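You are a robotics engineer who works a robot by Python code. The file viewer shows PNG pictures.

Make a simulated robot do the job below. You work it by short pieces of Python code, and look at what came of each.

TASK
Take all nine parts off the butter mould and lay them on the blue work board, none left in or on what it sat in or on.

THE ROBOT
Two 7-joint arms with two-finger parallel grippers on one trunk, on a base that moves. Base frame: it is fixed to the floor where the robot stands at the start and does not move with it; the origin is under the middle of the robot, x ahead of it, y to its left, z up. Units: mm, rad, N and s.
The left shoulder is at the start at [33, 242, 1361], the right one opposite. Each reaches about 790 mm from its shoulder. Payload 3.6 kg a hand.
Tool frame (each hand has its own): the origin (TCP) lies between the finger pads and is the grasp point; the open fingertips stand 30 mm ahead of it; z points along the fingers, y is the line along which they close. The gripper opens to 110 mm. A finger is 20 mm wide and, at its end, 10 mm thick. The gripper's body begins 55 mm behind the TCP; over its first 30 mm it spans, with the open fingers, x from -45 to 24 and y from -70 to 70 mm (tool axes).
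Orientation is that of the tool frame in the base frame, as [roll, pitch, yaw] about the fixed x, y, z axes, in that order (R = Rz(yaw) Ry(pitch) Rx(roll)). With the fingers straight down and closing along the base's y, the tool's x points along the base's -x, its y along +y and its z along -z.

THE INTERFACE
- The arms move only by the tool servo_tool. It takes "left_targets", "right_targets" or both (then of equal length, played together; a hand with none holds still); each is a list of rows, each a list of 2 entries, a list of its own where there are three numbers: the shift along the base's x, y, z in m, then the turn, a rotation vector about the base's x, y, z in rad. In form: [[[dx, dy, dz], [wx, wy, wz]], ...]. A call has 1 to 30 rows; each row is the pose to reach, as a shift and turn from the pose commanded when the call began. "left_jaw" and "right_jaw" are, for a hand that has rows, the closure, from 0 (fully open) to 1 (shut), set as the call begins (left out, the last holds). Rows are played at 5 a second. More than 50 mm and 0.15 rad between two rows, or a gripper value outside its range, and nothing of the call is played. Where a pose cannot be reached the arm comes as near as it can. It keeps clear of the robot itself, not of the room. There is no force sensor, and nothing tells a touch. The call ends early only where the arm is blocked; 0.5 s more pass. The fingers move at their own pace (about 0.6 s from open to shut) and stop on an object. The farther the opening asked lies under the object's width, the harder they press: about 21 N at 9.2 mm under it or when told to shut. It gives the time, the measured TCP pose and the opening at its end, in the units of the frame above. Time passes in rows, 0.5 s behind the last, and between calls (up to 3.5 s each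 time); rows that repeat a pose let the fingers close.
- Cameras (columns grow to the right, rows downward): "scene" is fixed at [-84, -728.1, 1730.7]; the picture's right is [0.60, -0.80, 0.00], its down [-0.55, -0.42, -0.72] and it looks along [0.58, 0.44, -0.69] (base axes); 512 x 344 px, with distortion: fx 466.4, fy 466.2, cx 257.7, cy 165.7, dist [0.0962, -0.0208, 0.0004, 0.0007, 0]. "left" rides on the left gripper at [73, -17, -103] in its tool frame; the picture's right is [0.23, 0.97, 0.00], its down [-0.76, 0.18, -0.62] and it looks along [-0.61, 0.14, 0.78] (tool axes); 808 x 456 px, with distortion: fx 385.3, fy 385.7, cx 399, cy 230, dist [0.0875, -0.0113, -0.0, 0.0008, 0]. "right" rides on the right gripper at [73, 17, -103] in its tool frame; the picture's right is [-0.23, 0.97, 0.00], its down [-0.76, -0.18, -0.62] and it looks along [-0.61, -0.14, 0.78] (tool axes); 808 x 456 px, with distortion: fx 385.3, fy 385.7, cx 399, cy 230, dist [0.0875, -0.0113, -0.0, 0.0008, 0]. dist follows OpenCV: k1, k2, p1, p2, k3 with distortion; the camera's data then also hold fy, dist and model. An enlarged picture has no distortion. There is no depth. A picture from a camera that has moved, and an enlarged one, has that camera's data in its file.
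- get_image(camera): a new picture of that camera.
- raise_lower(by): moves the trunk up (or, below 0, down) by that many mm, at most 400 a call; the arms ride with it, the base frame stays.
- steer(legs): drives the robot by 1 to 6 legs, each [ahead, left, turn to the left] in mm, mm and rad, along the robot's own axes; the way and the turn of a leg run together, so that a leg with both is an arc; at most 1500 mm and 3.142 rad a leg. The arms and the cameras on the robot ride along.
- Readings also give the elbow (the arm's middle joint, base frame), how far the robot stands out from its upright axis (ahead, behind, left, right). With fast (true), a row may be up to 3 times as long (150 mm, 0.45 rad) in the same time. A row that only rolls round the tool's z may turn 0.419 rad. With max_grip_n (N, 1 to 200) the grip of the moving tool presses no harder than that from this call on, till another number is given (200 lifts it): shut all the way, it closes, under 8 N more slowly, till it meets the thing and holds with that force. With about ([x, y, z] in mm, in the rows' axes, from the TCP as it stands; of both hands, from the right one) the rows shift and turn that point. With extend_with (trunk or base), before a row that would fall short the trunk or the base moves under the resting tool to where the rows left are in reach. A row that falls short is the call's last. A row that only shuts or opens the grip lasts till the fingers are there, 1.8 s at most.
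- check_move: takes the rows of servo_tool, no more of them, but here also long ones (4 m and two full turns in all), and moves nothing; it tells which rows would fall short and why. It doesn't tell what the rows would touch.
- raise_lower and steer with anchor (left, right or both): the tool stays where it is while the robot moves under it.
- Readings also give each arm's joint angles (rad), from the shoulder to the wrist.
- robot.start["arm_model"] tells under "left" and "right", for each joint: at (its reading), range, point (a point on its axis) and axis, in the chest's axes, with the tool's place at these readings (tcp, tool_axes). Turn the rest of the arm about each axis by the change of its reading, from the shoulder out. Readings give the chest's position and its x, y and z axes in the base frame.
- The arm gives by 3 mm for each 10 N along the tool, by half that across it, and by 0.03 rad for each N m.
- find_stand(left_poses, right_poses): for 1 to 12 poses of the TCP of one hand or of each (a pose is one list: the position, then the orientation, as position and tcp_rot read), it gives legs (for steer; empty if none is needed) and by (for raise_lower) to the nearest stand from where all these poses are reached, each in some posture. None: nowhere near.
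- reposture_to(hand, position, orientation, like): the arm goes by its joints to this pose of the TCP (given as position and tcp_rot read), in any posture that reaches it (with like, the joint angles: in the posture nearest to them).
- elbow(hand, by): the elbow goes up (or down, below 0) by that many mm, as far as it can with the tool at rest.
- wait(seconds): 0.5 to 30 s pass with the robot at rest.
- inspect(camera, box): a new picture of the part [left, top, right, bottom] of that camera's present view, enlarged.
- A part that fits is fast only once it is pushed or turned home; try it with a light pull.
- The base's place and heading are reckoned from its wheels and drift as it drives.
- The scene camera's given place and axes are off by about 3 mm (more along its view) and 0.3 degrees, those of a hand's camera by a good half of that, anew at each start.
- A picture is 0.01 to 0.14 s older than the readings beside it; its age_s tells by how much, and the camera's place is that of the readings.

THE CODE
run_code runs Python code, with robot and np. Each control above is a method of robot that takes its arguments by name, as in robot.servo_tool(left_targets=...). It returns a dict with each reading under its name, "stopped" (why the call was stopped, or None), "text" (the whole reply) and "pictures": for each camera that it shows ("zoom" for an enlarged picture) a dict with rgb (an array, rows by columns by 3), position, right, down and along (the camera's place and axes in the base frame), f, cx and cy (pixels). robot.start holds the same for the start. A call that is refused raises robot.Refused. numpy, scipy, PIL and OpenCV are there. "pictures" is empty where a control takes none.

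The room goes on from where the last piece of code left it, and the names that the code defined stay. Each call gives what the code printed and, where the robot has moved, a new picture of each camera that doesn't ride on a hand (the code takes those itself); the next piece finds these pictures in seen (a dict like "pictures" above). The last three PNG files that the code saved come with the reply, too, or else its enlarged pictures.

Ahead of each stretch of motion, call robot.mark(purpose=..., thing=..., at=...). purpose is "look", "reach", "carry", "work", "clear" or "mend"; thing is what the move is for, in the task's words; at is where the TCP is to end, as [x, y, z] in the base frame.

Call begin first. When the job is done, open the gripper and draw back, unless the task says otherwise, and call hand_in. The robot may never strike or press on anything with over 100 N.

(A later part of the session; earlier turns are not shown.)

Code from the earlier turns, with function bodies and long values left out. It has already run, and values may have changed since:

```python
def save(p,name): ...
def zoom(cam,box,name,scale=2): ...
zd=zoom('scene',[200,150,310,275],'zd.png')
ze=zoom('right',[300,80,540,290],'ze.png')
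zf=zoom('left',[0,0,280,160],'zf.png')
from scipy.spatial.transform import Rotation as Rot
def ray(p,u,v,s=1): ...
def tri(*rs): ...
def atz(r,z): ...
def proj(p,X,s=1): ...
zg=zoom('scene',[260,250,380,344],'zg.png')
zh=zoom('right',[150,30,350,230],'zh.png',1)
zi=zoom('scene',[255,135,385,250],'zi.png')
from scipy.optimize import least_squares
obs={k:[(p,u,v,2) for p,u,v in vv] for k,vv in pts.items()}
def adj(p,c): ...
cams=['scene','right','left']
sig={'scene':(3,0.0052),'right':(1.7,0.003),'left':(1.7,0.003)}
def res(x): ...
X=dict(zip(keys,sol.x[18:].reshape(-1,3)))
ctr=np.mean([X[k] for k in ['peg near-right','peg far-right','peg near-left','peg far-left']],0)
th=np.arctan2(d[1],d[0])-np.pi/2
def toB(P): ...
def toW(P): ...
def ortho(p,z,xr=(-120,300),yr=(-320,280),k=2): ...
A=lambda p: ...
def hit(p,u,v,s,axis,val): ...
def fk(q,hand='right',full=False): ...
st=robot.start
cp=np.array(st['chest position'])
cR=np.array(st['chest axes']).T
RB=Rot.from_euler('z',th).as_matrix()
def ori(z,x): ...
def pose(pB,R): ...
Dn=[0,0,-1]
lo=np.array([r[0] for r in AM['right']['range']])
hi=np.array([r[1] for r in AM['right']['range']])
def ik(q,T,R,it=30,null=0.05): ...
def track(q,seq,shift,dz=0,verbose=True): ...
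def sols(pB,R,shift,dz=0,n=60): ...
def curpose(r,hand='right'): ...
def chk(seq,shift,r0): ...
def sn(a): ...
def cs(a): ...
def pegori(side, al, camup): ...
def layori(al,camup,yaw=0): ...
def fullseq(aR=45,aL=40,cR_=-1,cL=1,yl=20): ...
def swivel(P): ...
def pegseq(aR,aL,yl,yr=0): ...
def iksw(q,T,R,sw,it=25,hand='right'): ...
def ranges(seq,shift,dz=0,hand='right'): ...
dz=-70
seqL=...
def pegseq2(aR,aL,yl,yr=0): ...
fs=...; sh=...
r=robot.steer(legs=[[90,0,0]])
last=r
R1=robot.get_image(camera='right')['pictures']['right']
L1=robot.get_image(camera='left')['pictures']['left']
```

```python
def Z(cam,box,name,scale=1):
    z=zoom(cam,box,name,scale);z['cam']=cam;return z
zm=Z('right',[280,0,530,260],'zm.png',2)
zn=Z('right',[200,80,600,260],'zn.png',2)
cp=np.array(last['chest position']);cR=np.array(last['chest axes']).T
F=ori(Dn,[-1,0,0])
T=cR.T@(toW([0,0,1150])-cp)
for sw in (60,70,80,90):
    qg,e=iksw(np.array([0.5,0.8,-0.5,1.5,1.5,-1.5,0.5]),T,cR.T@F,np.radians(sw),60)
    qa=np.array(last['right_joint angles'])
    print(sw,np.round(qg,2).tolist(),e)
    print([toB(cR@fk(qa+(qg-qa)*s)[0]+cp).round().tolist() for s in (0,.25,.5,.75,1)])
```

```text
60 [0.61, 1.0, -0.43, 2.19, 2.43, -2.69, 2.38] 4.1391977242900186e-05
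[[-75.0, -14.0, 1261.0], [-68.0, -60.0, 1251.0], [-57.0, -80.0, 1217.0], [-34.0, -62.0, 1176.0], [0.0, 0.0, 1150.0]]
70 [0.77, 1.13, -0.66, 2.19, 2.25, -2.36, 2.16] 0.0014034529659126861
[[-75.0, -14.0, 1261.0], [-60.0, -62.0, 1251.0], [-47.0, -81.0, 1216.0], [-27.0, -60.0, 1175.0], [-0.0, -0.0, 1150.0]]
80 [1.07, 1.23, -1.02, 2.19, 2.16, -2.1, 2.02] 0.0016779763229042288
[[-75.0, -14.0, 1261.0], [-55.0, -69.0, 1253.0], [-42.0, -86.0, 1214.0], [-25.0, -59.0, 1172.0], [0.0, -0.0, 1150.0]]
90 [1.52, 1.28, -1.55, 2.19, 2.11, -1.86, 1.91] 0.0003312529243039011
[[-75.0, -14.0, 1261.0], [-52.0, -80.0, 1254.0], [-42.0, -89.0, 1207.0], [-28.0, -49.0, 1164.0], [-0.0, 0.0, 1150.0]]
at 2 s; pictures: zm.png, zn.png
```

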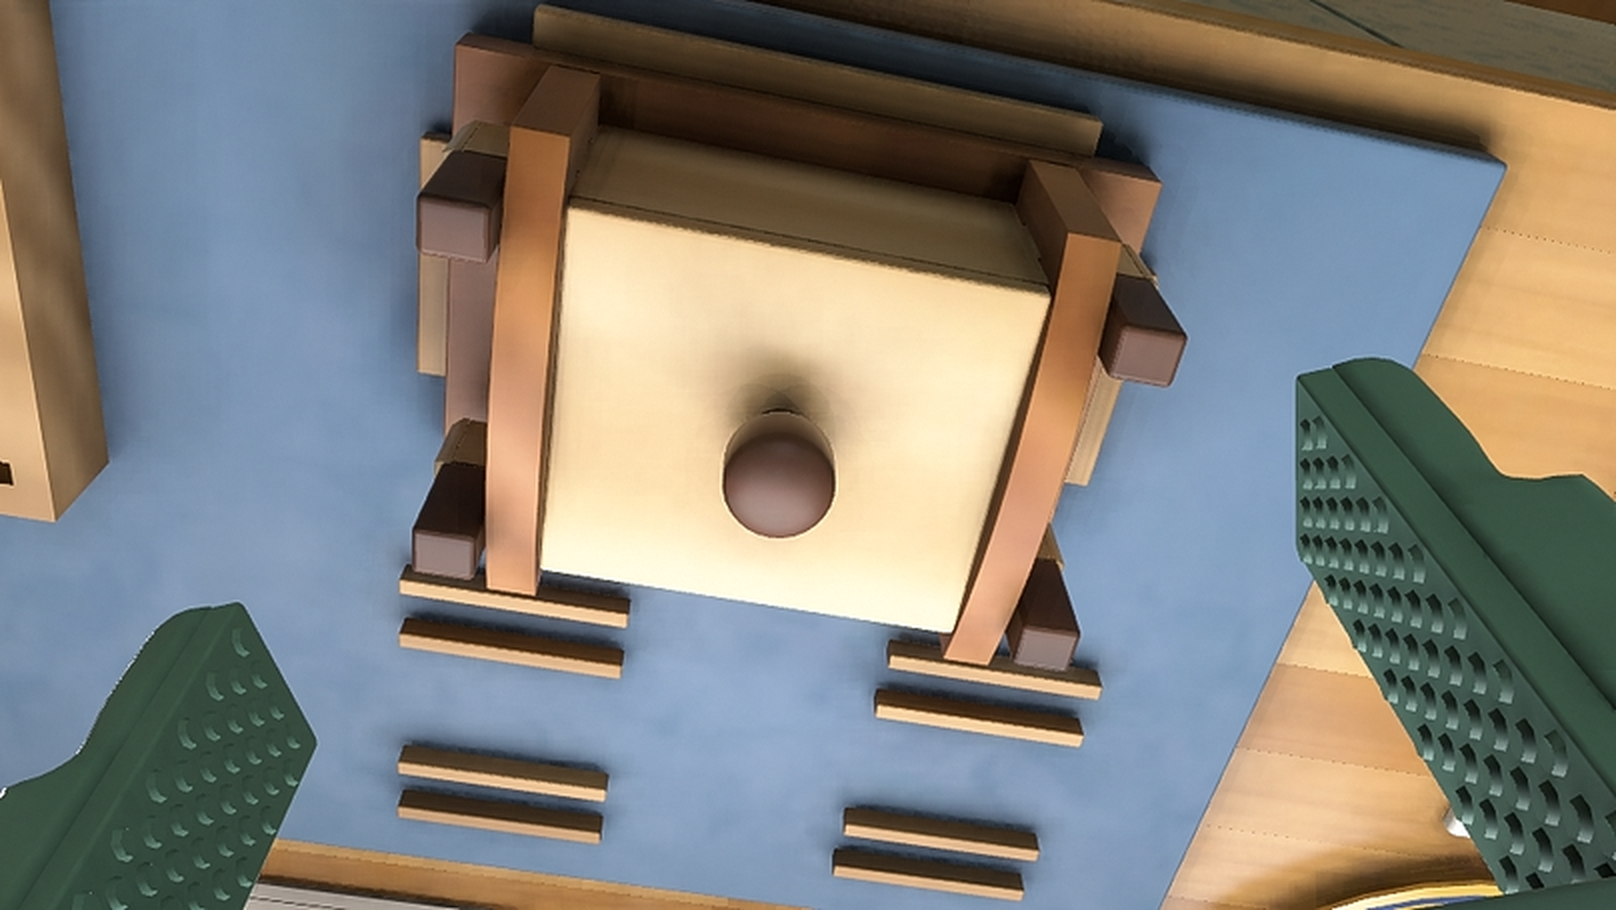

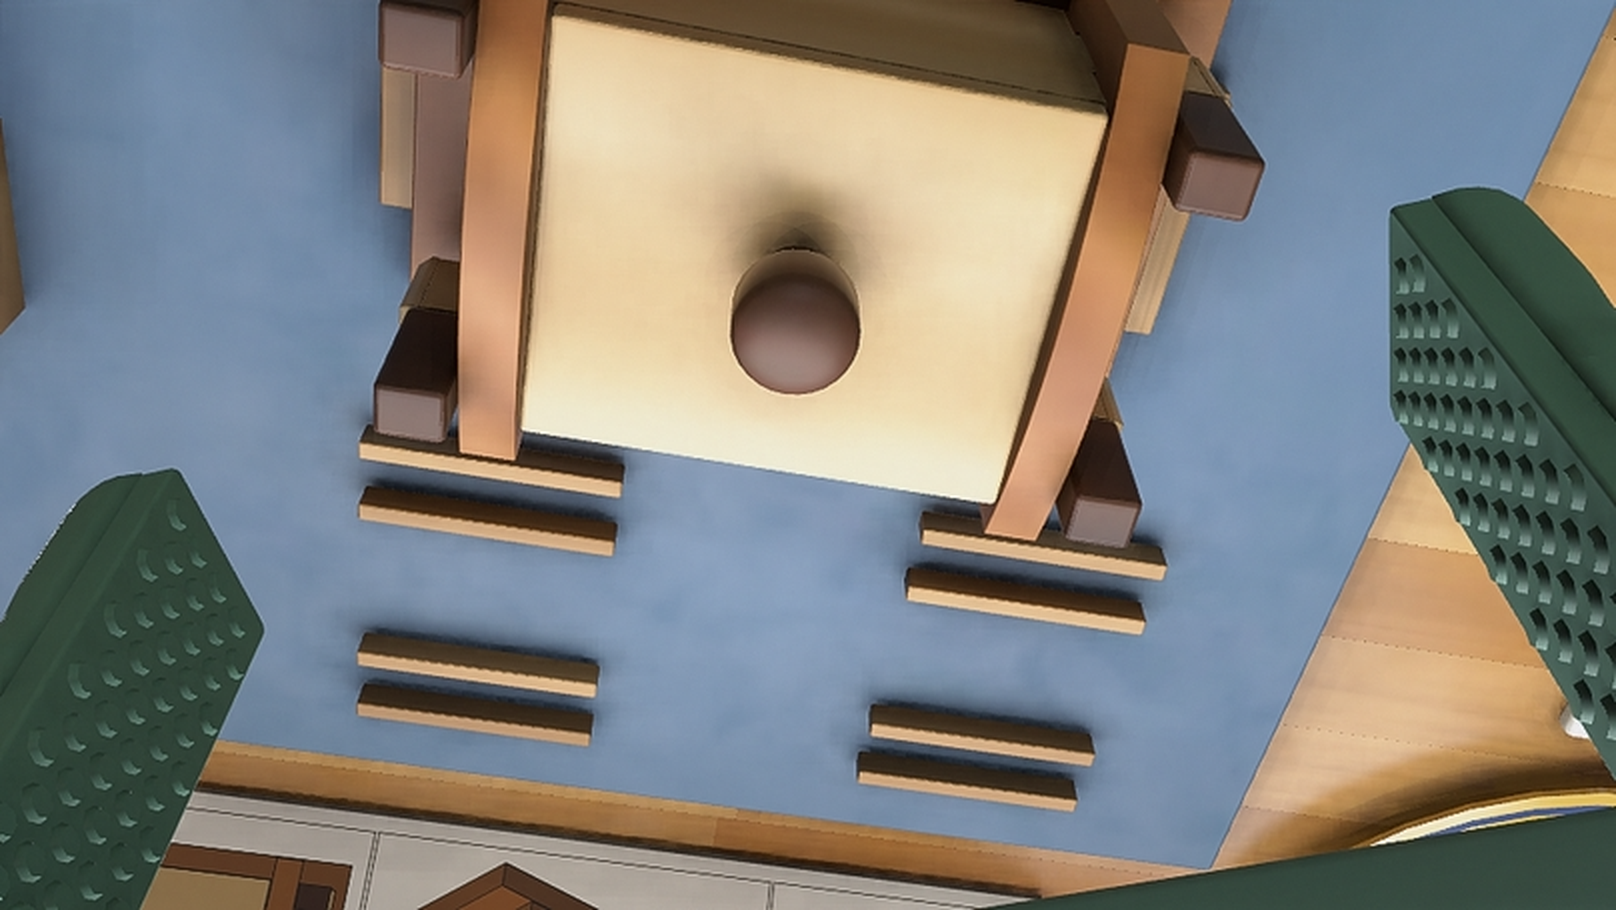

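```python
for k,uv in {'lid nr':(568,207),'lid nl':(1049,294),'lid fl':(952,632),'lid fr':(541,569)}.items():
    print(k,hit(zm,*uv,2,2,1023.7),toB(X[k]))
Pt=toW([0,0,1130])
r=robot.reposture_to(hand='right',position=list(map(float,Pt)),orientation=list(map(float,Rot.from_matrix(F).as_euler('xyz'))),like=[1.07,1.23,-1.02,2.17,2.1,-2.05,2.0])
print(r['text']);last=r
cmd=[Pt.copy(),F.copy()]
R2=robot.get_image(camera='right')['pictures']['right'];R2['cam']='right';save(R2,'R2.png')
zo=Z('right',[150,0,650,280],'zo.png',2)
```

```text
lid nr [ -47.7  -58.1 1023.7] [ -48.2  -59.  1023.5]
lid nl [ -48.7   58.6 1023.7] [ -48.5   57.9 1023.7]
lid fl [  48.1   59.5 1023.7] [  47.7   58.4 1023.8]
lid fr [  48.9  -57.4 1023.7] [  48.2  -58.5 1023.7]
time_s: 4.1
left_position: [501.4, -31.1, 1366.6]
left_tcp_rot: [3.142, -0.002, -3.138]
left_opening: 110.0
left_joint angles: [2.15, 0.073, -1.66, 1.351, -1.703, 2.019, -2.538]
left_elbow: [391.3, 237.4, 1520.5]
right_position: [442.5, -321.1, 1129.9]
right_tcp_rot: [-3.139, 0.0, 2.734]
right_opening: 110.0
right_joint angles: [1.011, 1.222, -1.03, 2.176, 2.08, -2.044, 1.988]
right_elbow: [243.4, -525.9, 1299.5]
trunk travel left (down, up): [-475.0, 288.0]
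robot x, y, heading: [93.0, 0.8, -0.0]
stands out: [468.0, 297.0, 304.0, 599.0]
chest position: [102.7, -0.4, 1361.4]
chest axes: [[0.9993, 0.0015, -0.0371], [-0.0015, 1.0, 0.0002], [0.0371, -0.0002, 0.9993]]
at 4 s; pictures: scene, R2.png, zo.png
```

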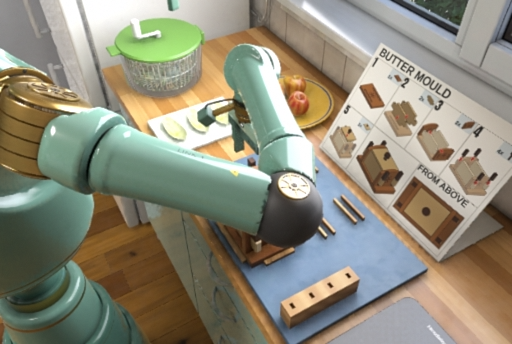

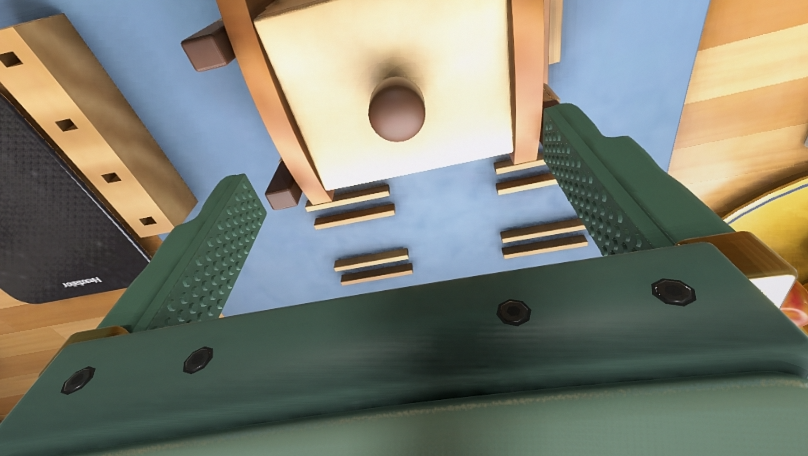

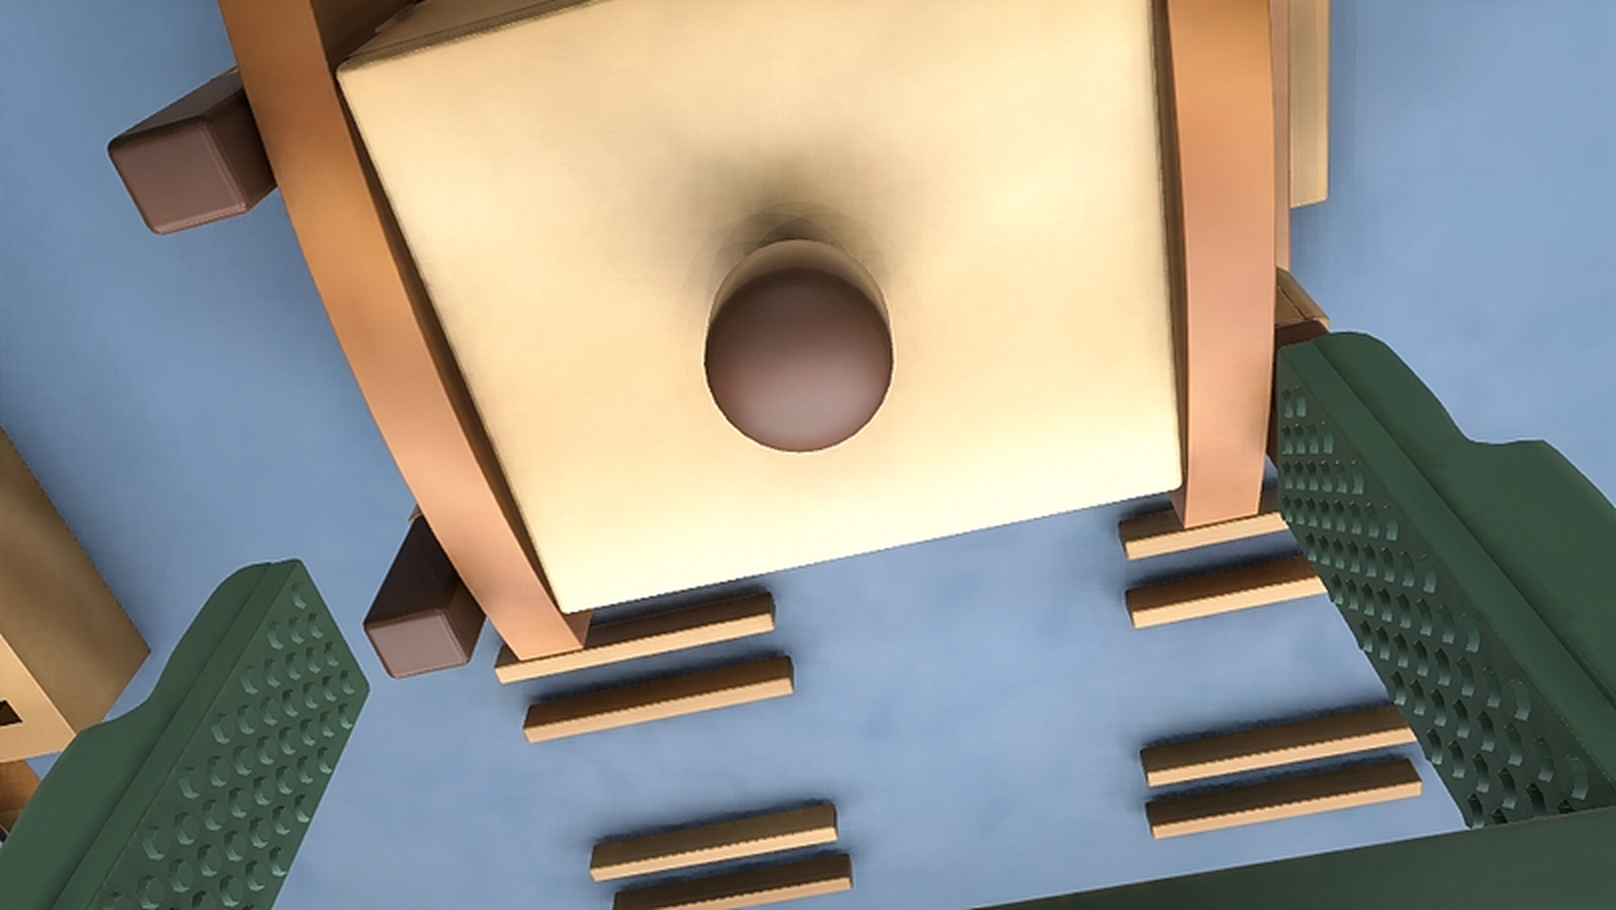

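```python
def adj2(p,c):
    # correction in the camera's own axes
    M=np.c_[p['right'],p['down'],p['along']];u,_,vt=np.linalg.svd(M);M=u@vt
    q=dict(p);M2=M@Rot.from_rotvec(c[3:]).as_matrix()
    q['position']=np.array(p['position'])+M@c[:3];q['right'],q['down'],q['along']=M2.T
    return q
pT,RT=curpose(last)
def tool_hit(p,u,v,s,axis,val,c,pT,RT):
    o,d=ray(adj2(p,c),u,v,s);o=RT.T@(o-pT);d=RT.T@d;return o+d*(val-o[axis])/d[axis]
tips=[(300,560,[10,-55,30]),(370,688,[-10,-55,30]),(1278,349,[10,55,30]),(1281,510,[-10,55,30])]
for u,v,t in tips:print(tool_hit(zo,u,v,2,2,30,np.zeros(6),pT,RT))
print(RT.T@(zo['position']-pT))
add={'lid nr':[(zm,568,207),(zn,553,16),(zo,338,70)],'lid nl':[(zm,1049,294),(zn,1107,118)],'lid fl':[(zm,952,632),(zn,995,503),(zo,1181,487)],'lid fr':[(zm,541,569),(zn,523,430),(zo,563,613)],
'peg near-right':[(zm,453,230),(zn,420,41),(zo,177,177)],'peg far-right':[(zm,443,556),(zn,409,416),(zo,416,647)],'peg near-left':[(zm,1148,358),(zn,1219,188)],'peg far-left':[(zm,1045,649),(zn,1103,522)],
'endR near top out':[(zm,510,125)],'endR near top in':[(zm,571,136)],'endL near top in':[(zm,1066,232),(zn,1127,43)],'endL near top out':[(zm,1121,241),(zn,1189,55)],
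'endR far top out':[(zm,486,588),(zn,459,452),(zo,516,660)],'endL far top in':[(zm,943,657),(zn,984,532),(zo,1184,529)],
'base nr top':[(zm,455,42)],'base nl top':[(zm,1162,183)],
'railRN2 r far':[(zm,399,645),(zn,358,517),(zo,528,743)],'railRN2 l far':[(zm,620,679),(zn,613,556),(zo,794,691)],'railRN1 l far':[(zm,627,628),(zn,622,498),(zo,775,628)],
'railRF1 l far':[(zm,606,801),(zn,597,697),(zo,837,837)],'railRF2 l far':[(zm,600,843),(zn,590,746),(zo,853,887)],'railRF1 r far':[(zm,398,772),(zn,357,664),(zo,593,881)],'railRF2 r far':[(zm,398,814),(zn,357,713)],
'railLN2 r far':[(zm,875,716),(zn,908,599),(zo,1135,628)],'railLN2 l far':[(zm,1081,747),(zn,1143,635)],'railLN1 r far':[(zm,888,667),(zn,922,543),(zo,1128,559)],
'railLF1 r far':[(zm,844,834),(zn,870,734),(zo,1148,787)],'railLF2 r far':[(zm,833,875),(zn,858,781),(zo,1153,839)]}
for z in (zd,zg,zi,ze,zh,zf):z['old']=True
for k,v in add.items():obs[k]=obs[k]+[(p,u,w,2) for p,u,w in v]
tipobs=[(zo,u,v,2,np.array(t,float),pT,RT) for u,v,t in tips]
def bundle(X,tipw=4.0):
    keys=[k for k in obs if k!='knob' and k in X]
    views=[]
    for k in keys:
        for o in obs[k]:
            if not any(o[0] is v for v in views):views.append(o[0])
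    idx={id(v):[(i,o[1],o[2],o[3]) for i,k in enumerate(keys) for o in obs[k] if o[0] is v] for v in views}
    grps=[[keys.index(k) for k in g] for g in (['peg near-right','peg far-right','peg near-left','peg far-left'],['lid nl','lid fl','lid fr','lid nr'],[k for k in keys if k.startswith('rail')],['base nr bot','rack nr bot','rack nl bot'])]
    hv=[v for v in views if v['cam']!='scene']
    def res(x):
        Cc=dict(zip(cams,x[:18].reshape(3,6)));od=x[18:21];V=x[21:21+6*len(hv)].reshape(-1,6);P=x[21+6*len(hv):].reshape(-1,3);r=[]
        for v in views:
            I=np.array(idx[id(v)]);Q=P[I[:,0].astype(int)]
            if v.get('old'):Q=(Q-[93,0,0])@Rot.from_euler('z',od[2]).as_matrix().T+[93+od[0],od[1],0]
            c=Cc[v['cam']]
            for j,h in enumerate(hv):
                if h is v:c=c+V[j]
            r.append(((proj(adj2(v,c),Q,I[0,3])-I[:,1:3])/1.5).ravel())
        for p,u,v,s,t,pT,RT in tipobs:r.append((proj(adj2(p,Cc['right']),pT+RT@t,s)[0]-[u,v])/tipw)
        for c in cams:r+=[Cc[c][:3]/sig[c][0],Cc[c][3:]/sig[c][1]]
        r+=[od/[2,2,0.004],(V/[.3,.3,.3,.001,.001,.001]).ravel()]
        for g in grps:r.append((P[g,2]-P[g,2].mean())/0.4)
        return np.concatenate(r)
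    s=least_squares(res,np.r_[np.zeros(21+6*len(hv)),np.array([X[k] for k in keys]).ravel()],loss='soft_l1',x_scale='jac',max_nfev=25)
    Cc=dict(zip(cams,s.x[:18].reshape(3,6)))
    for c in cams:print(c,Cc[c][:3],'mrad',Cc[c][3:]*1000)
    print('odo',s.x[18:20],s.x[20]*1000,'rms',np.sqrt(np.mean(s.fun**2)))
    return Cc,dict(zip(keys,s.x[21+6*len(hv):].reshape(-1,3))),s.x[18:21]
for w in (1000,4):
    C2,X2,od=bundle(X,w)
    for k in ['peg near-right','peg far-right','peg near-left','peg far-left','lid nr','lid fl','railRN2 r far','railLF2 r far','base nr bot']:print('  ',k,toB(X2[k]))
    for u,v,t in tips:print('   tip',tool_hit(zo,u,v,2,2,30,C2['right'],pT,RT))
```

```text
[ 10.2 -59.2  30. ]
[ -9.1 -59.2  30. ]
[10.4 54.2 30. ]
[-9.2 54.5 30. ]
[  72.6   17.4 -102.9]
scene [-2.  -2.8 -1.4] mrad [5.3 1.5 3.6]
right [ 1.4 -0.2  0.5] mrad [ 1.4  1.4 -0.9]
left [-0.2 -2.2 -0.8] mrad [-0.1 -0.7  0.8]
odo [-0.4 -0.1] -0.7020939693549232 rms 0.473328982035512
   peg near-right [ -43.   -82.  1036.6]
   peg far-right [  40.9  -81.9 1036.6]
   peg near-left [ -43.2   83.4 1036.6]
   peg far-left [  40.4   83.6 1036.5]
   lid nr [ -49.1  -57.8 1024.1]
   lid fl [  46.3   59.2 1024.7]
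   railRN2 r far [ 134.9 -113.4  940.7]
   railLF2 r far [213.6  61.2 940.6]
   base nr bot [-62.5 -98.6 929.8]
   tip [ 10.  -57.3  30. ]
   tip [ -9.2 -57.3  30. ]
   tip [10.4 55.6 30. ]
   tip [-9.2 55.9 30. ]
scene [-1.7 -2.8 -0. ] mrad [4.3 2.6 3.7]
right [ 2.3 -0.6  3.8] mrad [ 0.9  0.3 -0.6]
left [-0.2 -1.8  0.6] mrad [-0.7  0.3  1.2]
odo [-0.5 -0.1] -0.32075535769034197 rms 0.511643174391103
   peg near-right [ -41.1  -81.4 1033.7]
   peg far-right [  42.9  -81.4 1033.7]
   peg near-left [ -41.2   84.1 1033.7]
   peg far-left [  42.4   84.2 1033.6]
   lid nr [ -47.2  -57.2 1021.1]
   lid fl [  48.3   59.7 1021.8]
   railRN2 r far [ 137.2 -113.1  937.4]
   railLF2 r far [216.3  61.7 937.3]
   base nr bot [-60.5 -98.1 926.5]
   tip [  9.5 -55.5  30. ]
   tip [ -9.4 -55.5  30. ]
   tip [ 9.8 55.1 30. ]
   tip [-9.4 55.4 30. ]
at 4 s; pictures: none, as the robot has not moved
```

```python
C2,X2,od=bundle(X,12)
def setframe(X):
    global ctr,th,RB
    ctr=np.mean([X[k] for k in ['peg near-right','peg far-right','peg near-left','peg far-left']],0)
    d=X['railLN2 l far']-X['railRN2 r far']+X['base nl top']-X['base nr top']+X['peg near-left']+X['peg far-left']-X['peg near-right']-X['peg far-right']
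    th=np.arctan2(d[1],d[0])-np.pi/2;RB=Rot.from_euler('z',th).as_matrix();print('frame',ctr,np.degrees(th))
setframe(X2);X=X2
A=lambda p:adj2(p,C2[p['cam']])
for k in X:print(k,toB(X[k]),end=' | ')
print()
def plan(wps,start=None,acc=9.,wacc=0.05,dw=0.135):
    """wps: (pos in board frame, R, mm per row on the way there, blend radius). Gives rows of absolute poses."""
    p0,R0_=start if start else cmd
    P=[np.array(p0)]+[toW(w[0]) for w in wps];Rs=[Rot.from_matrix(R0_)]+[Rot.from_matrix(w[1]) for w in wps]
    n=len(wps);Ls=[];dr=[]
    for i in range(n):
        dr.append((Rs[i+1]*Rs[i].inv()).as_rotvec());Ls.append(max(np.linalg.norm(P[i+1]-P[i]),np.linalg.norm(dr[-1])*100,1e-3))
    S=np.r_[0,np.cumsum(Ls)];b=[0]+[min(w[3] if len(w)>3 else 0,Ls[i]/2,Ls[i+1]/2) for i,w in enumerate(wps[:-1])]+[0]
    def ramp(x,bb):return np.maximum(x,0) if bb<=0 else np.where(x<-bb,0,np.where(x>bb,x,(x+bb)**2/(4*bb)))
    def at(s):
        u=np.array([(ramp(s-S[i],b[i])-ramp(s-S[i+1],b[i+1]))/Ls[i] for i in range(n)]).T
        pos=P[0]+u@np.diff(P,axis=0);R=Rot.from_quat(np.tile(Rs[0].as_quat(),(len(s),1)))
        for i in range(n):R=Rot.from_rotvec(u[:,i:i+1]*dr[i])*R
        return pos,R
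    s=np.linspace(0,S[-1],1500);pos,R=at(s);ds=s[1]
    dp=np.linalg.norm(np.diff(pos,axis=0),axis=1)/ds;da=(R[1:]*R[:-1].inv()).magnitude()/ds
    seg=np.clip(np.searchsorted(S,s[:-1]+ds/2)-1,0,n-1);vm=np.array([w[2] for w in wps],float)[seg]
    v=np.minimum(vm/np.maximum(dp,1e-6),dw/np.maximum(da,1e-9));v=np.r_[0,np.minimum(v[1:],v[:-1]),0]
    for i in range(1,len(v)):v[i]=min(v[i],np.sqrt(v[i-1]**2+2*acc*ds))
    for i in range(len(v)-2,-1,-1):v[i]=min(v[i],np.sqrt(v[i+1]**2+2*acc*ds))
    t=np.r_[0,np.cumsum(2*ds/(v[1:]+v[:-1]))];N=int(np.ceil(t[-1]))
    pos,R=at(np.interp(np.arange(1,N+1)*t[-1]/N,t,s))
    return [(pos[i],R[i].as_matrix()) for i in range(N)]
def torows(ps,start=None):
    p0,R0_=start if start else cmd
    return [[[float(x) for x in (p-p0)/1000],[float(x) for x in Rot.from_matrix(R@R0_.T).as_rotvec()]] for p,R in ps]
def state(r):
    p,R=curpose(r);print('t',r['time_s'],'B',toB(p),'off cmd',(p-cmd[0])@RB,'mrad',Rot.from_matrix(R@cmd[1].T).as_rotvec()@RB*1000,'open',r['right_opening'],'q',np.round(r['right_joint angles'],2).tolist(),'elbow',toB(r['right_elbow']),'stopped',r['stopped'])
def play(ps,jaw=None,**kw):
    global last
    assert len(ps)<=30,len(ps)
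    a=dict(right_targets=torows(ps),**kw)
    if jaw is not None:a['right_jaw']=float(jaw)
    r=robot.servo_tool(**a);last=r
    cmd[0],cmd[1]=ps[-1][0].copy(),ps[-1][1].copy();state(r)
    if r['stopped'] or 'short' in r['text']:print(r['text'])
    return r
def check(ps):
    t=robot.check_move(right_targets=torows(ps))['text'];print(len(ps),'rows:',t);return t
def jw(mm):return 1-mm/110
def hold(n):return [(cmd[0].copy(),cmd[1].copy())]*n
def mark(purpose,thing,pB):robot.mark(purpose=purpose,thing=thing,at=[float(round(x,1)) for x in toW(pB)])
F=ori(Dn,[-1,0,0]);Y=ori(Dn,[0,-1,0])
def W(seq):return [(toW(p),R) for p,R in seq]
gR=pegori(-1,30,-1);lR=layori(30,-1,5);gL=pegori(1,15,-1);lL=layori(15,-1,10)
seq=[([0,0,1060],F),([0,0,1115],F),([172,-214,1060],Y),([172,-214,985],Y),([172,-214,1060],Y),([42,-110,1090],gR),([42,-100,1040],gR),([42,-100,1095],gR),([-60,-150,1030],lR),([-70,-140,955],lR),([-90,-140,1020],lR),([-42,-115,1090],gR),([-42,-100,1040],gR),([-42,-100,1095],gR),([-70,-180,1030],lR),([-70,-180,955],lR)]
check(W(seq))
seq2=[([-70,-180,1100],lR),([-40,0,1120],ori([0.3,0,-1],[1,0,0])),([42,100,1100],gL),([42,95,1040],gL),([42,95,1095],gL),([-60,165,1030],lL),([-65,170,945],lL),([-70,170,1040],lL),([-42,100,1100],gL),([-42,95,1040],gL)]
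check(W([seq[2],seq[5],seq[-2]]+seq2))
```

```text
scene [-1.9 -2.9 -0.9] mrad [4.9 1.9 3.7]
right [ 1.9 -0.2  1.7] mrad [ 1.2  0.9 -0.7]
left [-0.2 -1.9 -0.2] mrad [-0.4 -0.4  0.9]
odo [-0.5 -0.1] -0.5325699849993426 rms 0.48438763533125423
frame [ 443.  -319.8 1035.6] -23.139310829709192
peg near-right [ -42.   -82.7 1035.6] | peg far-right [  42.   -82.8 1035.6] | peg near-left [ -41.8   82.8 1035.6] | peg far-left [  41.8   82.7 1035.6] | lid nl [ -48.3   58.1 1023.4] | lid fl [  47.6   58.2 1023.7] | lid fr [  48.1  -58.3 1023.5] | lid nr [ -48.   -58.5 1023.1] | base nr top [-62.1 -99.5 946. ] | base nr bot [-61.5 -99.3 928.7] | base nl top [-62.   99.3 945.5] | endR near top out [ -61.6  -73.6 1016.6] | endR near top in [ -61.6  -59.8 1015.5] | endR near bot out [-62.1 -74.2 948.8] | endL near top in [ -61.6   59.6 1016.3] | endL near top out [ -61.4   73.4 1014.9] | endL near bot in [-61.   61.  945.3] | endR far top out [  60.8  -73.9 1016.8] | endL far top in [  61.3   60.  1015.5] | rack nl top [ -65.9 -213.   971.6] | rack nr top [ -65.8 -245.9  971.9] | rack nr bot [ -65.8 -245.6  928.6] | rack nl bot [ -66.1 -213.7  928.6] | hole1 [ -52.  -229.5  972.8] | hole2 [ -10.  -229.6  972.7] | hole3 [  31.8 -229.6  972.8] | railRN2 r far [ 136.  -114.6  939.6] | railRN2 l far [135.9 -35.  939.6] | railRN1 l far [114.1 -35.  939.7] | railRF1 l far [193.4 -34.9 939.6] | railRF2 l far [215.3 -35.  939.6] | railRF1 r far [ 193.7 -114.7  939.5] | railRF2 r far [ 215.3 -114.7  939.6] | railLN2 r far [135.9  60.  939.4] | railLN2 l far [135.9 139.4 939.6] | railLN1 r far [114.   59.8 939.5] | railLF1 r far [193.6  59.8 939.4] | railLF2 r far [215.2  59.9 939.5] | 
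16 rows: every row is in reach
13 rows: right hand would fall short: row 4, 5, 6, 7, 8, 9, 10, 11, 12, 13 (row 4: joint 4, 7 at its end (1 is at the shoulder); short by 12.0 mm and 0.0 rad; another posture of the arm reaches the last pose; with extend_with the robot looks for a place from which the rows are in reach)
at 4 s; pictures: scene
```

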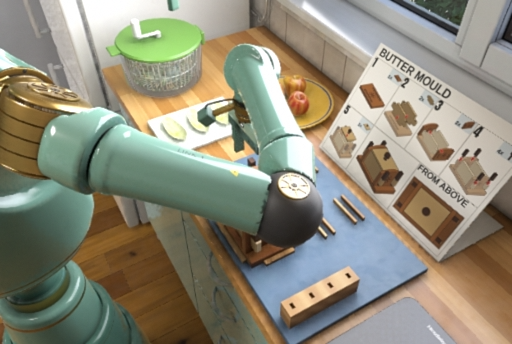

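```python
Xp=ori(Dn,[1,0,0])
pre=[seq[2],seq[5],seq[-2],([-70,-180,955],lR),([-70,-180,1010],lR)]
seq2=[([-20,-150,1090],Xp),([42,100,1100],gL),([42,95,1040],gL),([42,95,1095],gL),([-60,165,1030],lL),([-65,170,945],lL),([-70,170,1020],lL),([-42,100,1100],gL),([-42,95,1040],gL),([-42,95,1095],gL),([-60,135,1030],lL),([-65,135,945],lL)]
check(W(pre+seq2))
```

```text
17 rows: right hand would fall short: row 6, 7, 8, 9, 10, 11, 12, 13, 14, 15, 16, 17 (row 6: the arm would meet the robot's body; short by 82.0 mm and 1.274 rad; another posture of the arm reaches the last pose; with extend_with the robot looks for a place from which the rows are in reach)
at 4 s; pictures: scene
```

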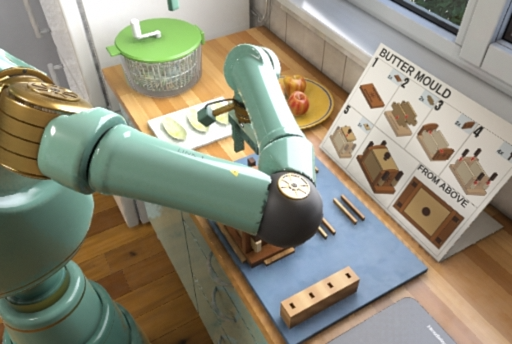

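```python
left=[([42,100,1100],gL),([42,95,1040],gL),([42,95,1095],gL),([-60,165,1030],lL),([-65,170,945],lL),([-70,170,1020],lL),([-42,100,1100],gL),([-42,95,1040],gL),([-42,95,1095],gL),([-60,135,1030],lL),([-65,135,945],lL)]
print('left first');check(W([seq[2],([100,-50,1110],Xp)]+left))
print('via gR');check(W(pre+[([-20,-120,1090],gR),([20,0,1110],Xp)]+left[:5]))
print('via Y');check(W(pre+[([0,-120,1090],Y),([20,0,1110],Xp)]+left[:5]))
print('left then right');check(W([seq[2],([100,-50,1110],Xp),left[0],left[-2],left[-1],([-70,135,1020],lL),([0,0,1110],Y)]+seq[5:10]))
```

```text
left first
13 rows: right hand would fall short: row 2, 3, 4, 5, 6, 7, 8, 9, 10, 11, 12, 13 (row 2: joint 3, 7 at its end (1 is at the shoulder); short by 50.0 mm and 1.239 rad; another posture of the arm reaches the last pose; with extend_with the robot looks for a place from which the rows are in reach)
via gR
12 rows: right hand would fall short: row 7, 8, 9, 10, 11, 12 (row 7: joint 7 at its end (1 is at the shoulder); short by 52.0 mm and 1.902 rad; another posture of the arm reaches the last pose; with extend_with the robot looks for a place from which the rows are in reach)
via Y
12 rows: right hand would fall short: row 7, 8, 9, 10, 11, 12 (row 7: joint 2, 7 at its end (1 is at the shoulder); short by 33.0 mm and 1.239 rad; another posture of the arm reaches the last pose; with extend_with the robot looks for a place from which the rows are in reach)
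left then right
12 rows: right hand would fall short: row 2, 3, 4, 5, 6, 7, 11, 12 (row 2: joint 3, 7 at its end (1 is at the shoulder); short by 50.0 mm and 1.239 rad; another posture of the arm reaches the last pose; with extend_with the robot looks for a place from which the rows are in reach)
at 4 s; pictures: scene
```

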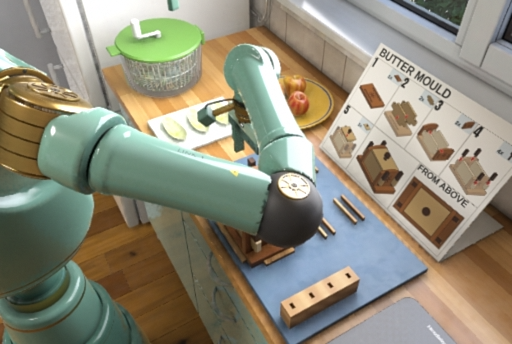

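```python
def torows(ps,start=None):
    p0,R0_=start if start else cmd;out=[];prev=np.zeros(3)
    for p,R in ps:
        w=Rot.from_matrix(R@R0_.T).as_rotvec();n=np.linalg.norm(w)
        if n>1e-6:
            w2=w-2*np.pi*w/n
            if np.linalg.norm(w2-prev)<np.linalg.norm(w-prev):w=w2
        prev=w;out.append([[float(x) for x in (p-p0)/1000],[float(x) for x in w]])
    return out
print('left first');check(W([seq[2],([100,-50,1110],Xp)]+left[:8]))
print('direct');check(W(pre+[([-20,-150,1090],Xp)]+left[:5]))
print('via gR');check(W(pre+[([-20,-120,1090],gR),([20,0,1110],Xp)]+left[:5]))
```

```text
left first
10 rows: every row is in reach
direct
11 rows: every row is in reach
via gR
12 rows: every row is in reach
at 4 s; pictures: scene
```

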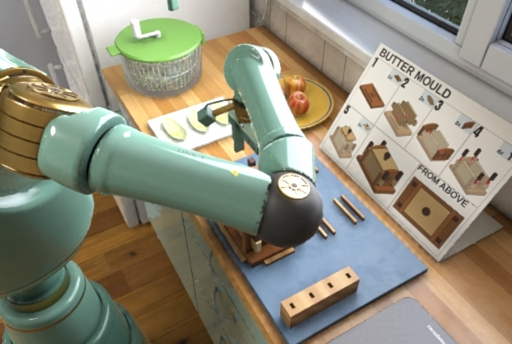

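```python
def pic(name,cam='right'):
    p=robot.get_image(camera=cam)['pictures'][cam];p['cam']=cam;save(p,name);return p
mark('reach','lid',[0,0,1061])
play(plan([([0,0,1061],F,22)]),jaw=jw(52))
pa=Z('right',[200,20,620,260],'pa.png',1);pa_pose=curpose(last);pa_open=last['right_opening']
play(hold(1),jaw=1)
pb=Z('right',[200,20,620,260],'pb.png',1);pb_pose=curpose(last);pb_open=last['right_opening']
```

```text
t 5.6 B [  -0.6   -0.5 1060.8] off cmd [-0.6 -0.5 -0.2] mrad [-4.6  0.  -3.7] open 51.4 q [0.85, 1.18, -1.08, 2.11, 1.81, -1.84, 1.86] elbow [-111.1 -267.9 1276.5] stopped None
t 6.8 B [  -0.5    0.1 1060.7] off cmd [-0.5  0.1 -0.3] mrad [-2.6  1.  -3.7] open 26.8 q [0.85, 1.18, -1.08, 2.11, 1.82, -1.84, 1.86] elbow [-111.1 -267.9 1276.5] stopped None
at 7 s; pictures: scene, pa.png, pb.png
```

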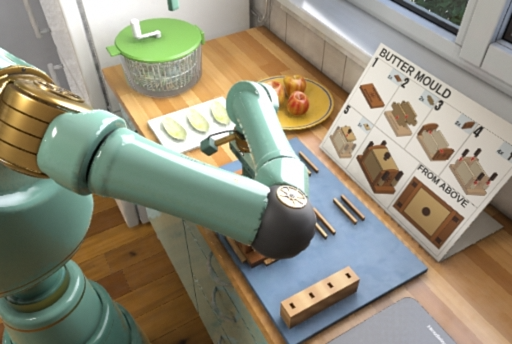

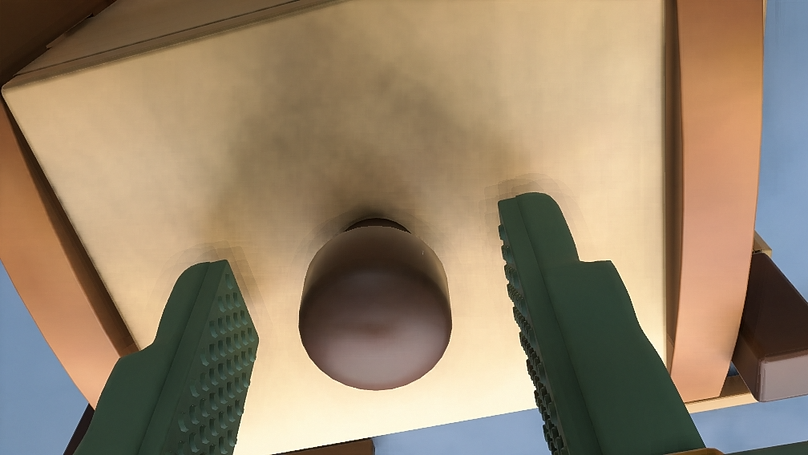

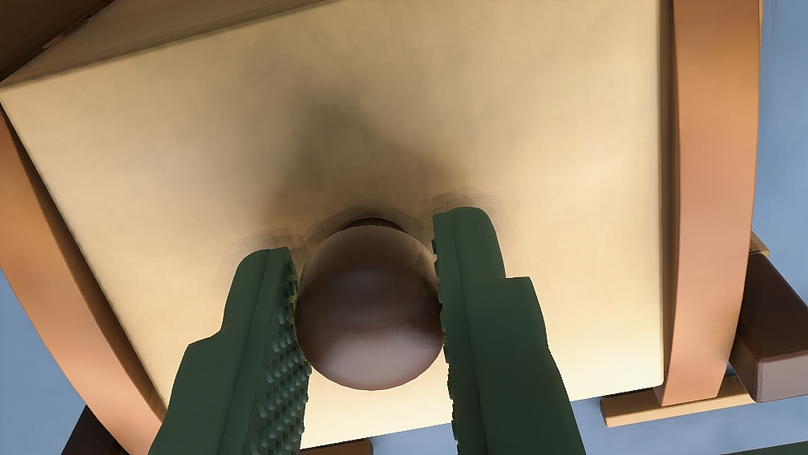

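```python
for p,ps_,op,uv in ((pa,pa_pose,pa_open,[(228,259),(259,341),(499,201)]),(pb,pb_pose,pb_open,[(288,247),(433,214)])):
    print(op,[tool_hit(p,u,v,1,2,30,C2['right'],*ps_) for u,v in uv])
mark('carry','lid',[172,-214,968])
play(plan([([0,0,1076],F,9),([0,0,1112],F,22)]))
pc=pic('pc.png')
```

```text
51.4 [array([  9.7, -26.8,  30. ]), array([-10. , -27.3,  30. ]), array([ 9.5, 26.2, 30. ])]
26.8 [array([  9.4, -14.6,  30. ]), array([ 9.7, 13.8, 30. ])]
t 8.5 B [   0.2   -0.4 1113. ] off cmd [ 0.2 -0.4  1. ] mrad [-2.6  1.  -3.7] open 26.8 q [0.99, 1.22, -1.07, 2.16, 2.0, -1.98, 1.95] elbow [-105.7 -271.6 1299.3] stopped None
at 8 s; pictures: scene, pc.png
```

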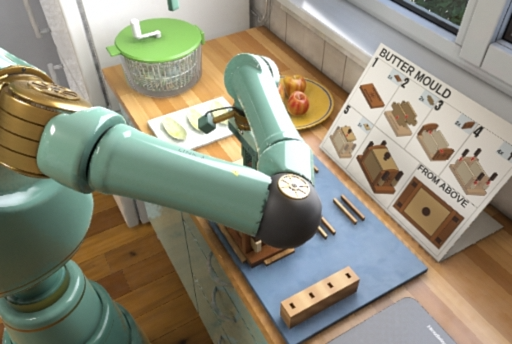

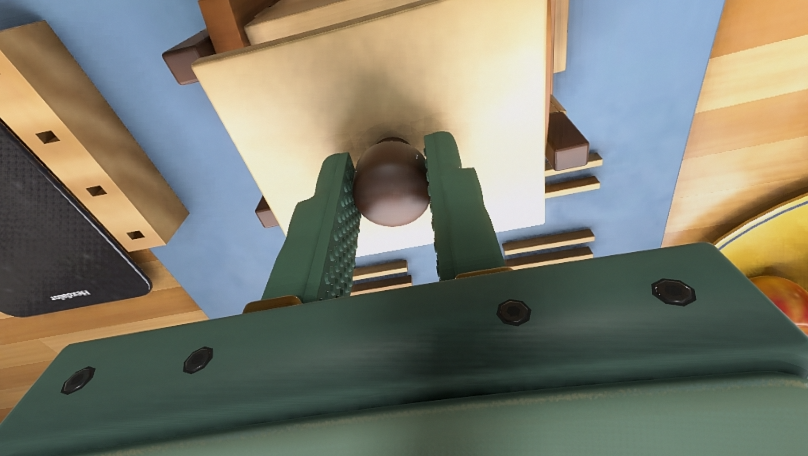

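```python
ps=plan([([150,-190,1112],ori(Dn,[-0.15,-1,0]),40,50),([172,-214,1050],Y,35,20),([172,-214,1003],Y,25)])
check(ps);play(ps)
pd_=Z('scene',[335,190,435,290],'pd.png',2)
pe=pic('pe.png')
```

```text
17 rows: every row is in reach
t 12.1 B [ 172.2 -215.8 1003.3] off cmd [ 0.2 -1.8  0.3] mrad [ 4.  -1.6 -3.3] open 26.8 q [0.74, 1.1, -0.78, 1.05, 1.77, -1.66, -0.83] elbow [-108.4 -253.8 1255.3] stopped None
at 12 s; pictures: scene, pd.png, pe.png
```

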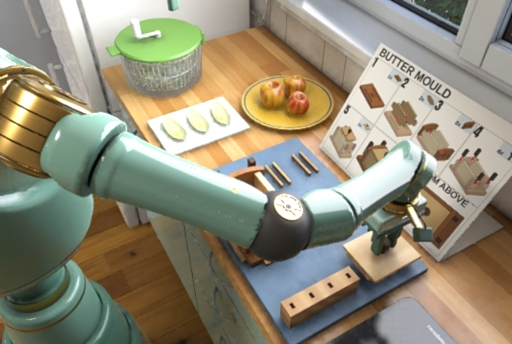

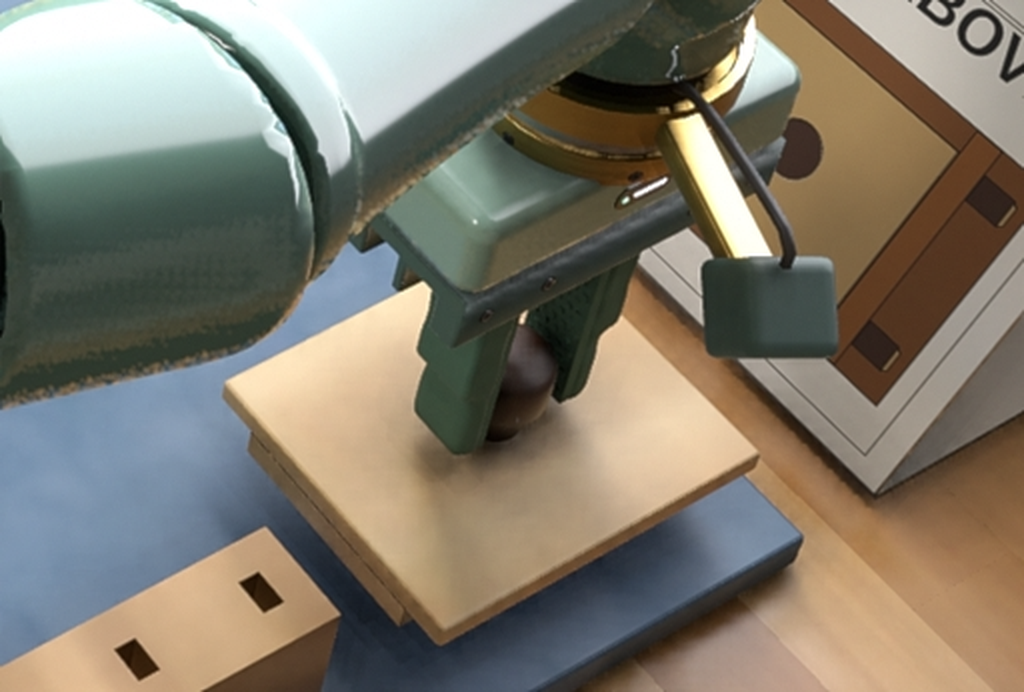

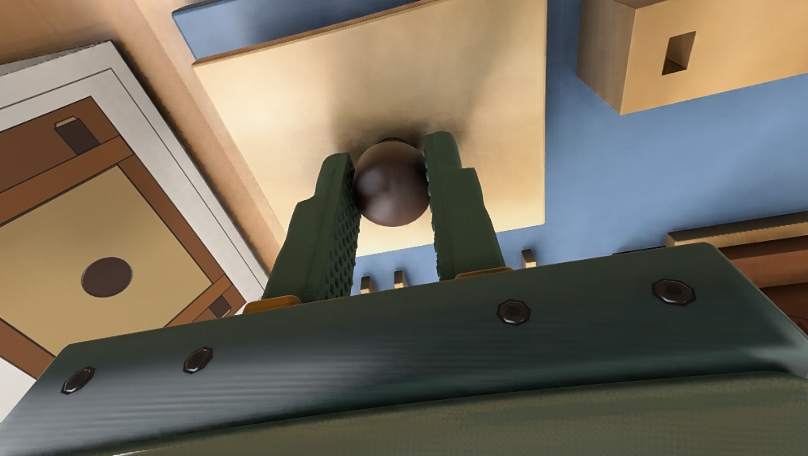

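```python
zt=1023.4-1060.7+1003.3
a1=hit(pd_,222,383,2,2,zt);a2=hit(pd_,443,632,2,2,zt);a3=hit(pd_,759,455,2,2,zt);print(a1,a2,a3)
xf=(a1[0]+a2[0])/2
for dx in (0,1,2):print(dx,hit(pd_,441,646,2,0,xf),hit(pd_,247,447,2,0,xf+dx),hit(pd_,399,626,2,0,xf+dx))
```

```text
[ 110.9 -164.8  966. ] [ 111.6 -262.1  966. ] [ 228. -262.  966.]
0 [ 111.2 -263.1  960.7] [ 111.2 -179.1  951.6] [ 111.2 -247.9  950.2]
1 [ 111.2 -263.1  960.7] [ 112.2 -178.2  949.8] [ 112.2 -247.1  948.4]
2 [ 111.2 -263.1  960.7] [ 113.2 -177.3  948. ] [ 113.2 -246.4  946.6]
at 12 s; pictures: none, as the robot has not moved
```

```python
play(plan([([172,-213,990],Y,12),([172,-213,980.3],Y,5)]))
pf=Z('scene',[335,200,435,300],'pf.png',2)
mark('clear','lid',[172,-213,1030])
play(hold(1),jaw=jw(40))
def peggrasp(x,side,al,back=0,mar=2.5,tz=1008):
    z=np.array([0,-side*sn(al),-cs(al)])
    T=np.array([x,side*(75+mar+10*cs(al)),tz]);return T-(30+back)*z
gR=pegori(-1,30,-1)
mark('reach','far right peg',peggrasp(42,-1,30))
ps=plan([([172,-213,1045],Y,30,25),(peggrasp(42,-1,30,60),gR,40,25),(peggrasp(42,-1,30,32),gR,25)])
check(ps);play(ps)
pg=Z('right',[200,0,620,260],'pg.png',2);pg_pose=curpose(last)
```

```text
t 13.4 B [ 172.4 -213.4  983.9] off cmd [ 0.4 -0.4  3.6] mrad [ 3.  -4.6 -6.4] open 26.8 q [0.73, 1.07, -0.78, 1.0, 1.74, -1.61, -0.87] elbow [-106.8 -246.4 1247.5] stopped None
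t 13.9 B [ 172.1 -211.6  979.4] off cmd [ 0.1  1.4 -0.9] mrad [ 3.  -2.6 -6.4] open 40.2 q [0.72, 1.06, -0.78, 1.0, 1.73, -1.6, -0.87] elbow [-106.5 -243.  1244.2] stopped None
11 rows: every row is in reach
t 16.5 B [  41.9 -117.2 1061.3] off cmd [-0.1 -0.  -0.4] mrad [-0.6 -0.5  1.4] open 40.2 q [0.35, 1.63, -0.81, 1.79, 2.35, -0.98, -1.04] elbow [-183.9 -335.1 1363.9] stopped None
at 17 s; pictures: scene, pf.png, pg.png
```

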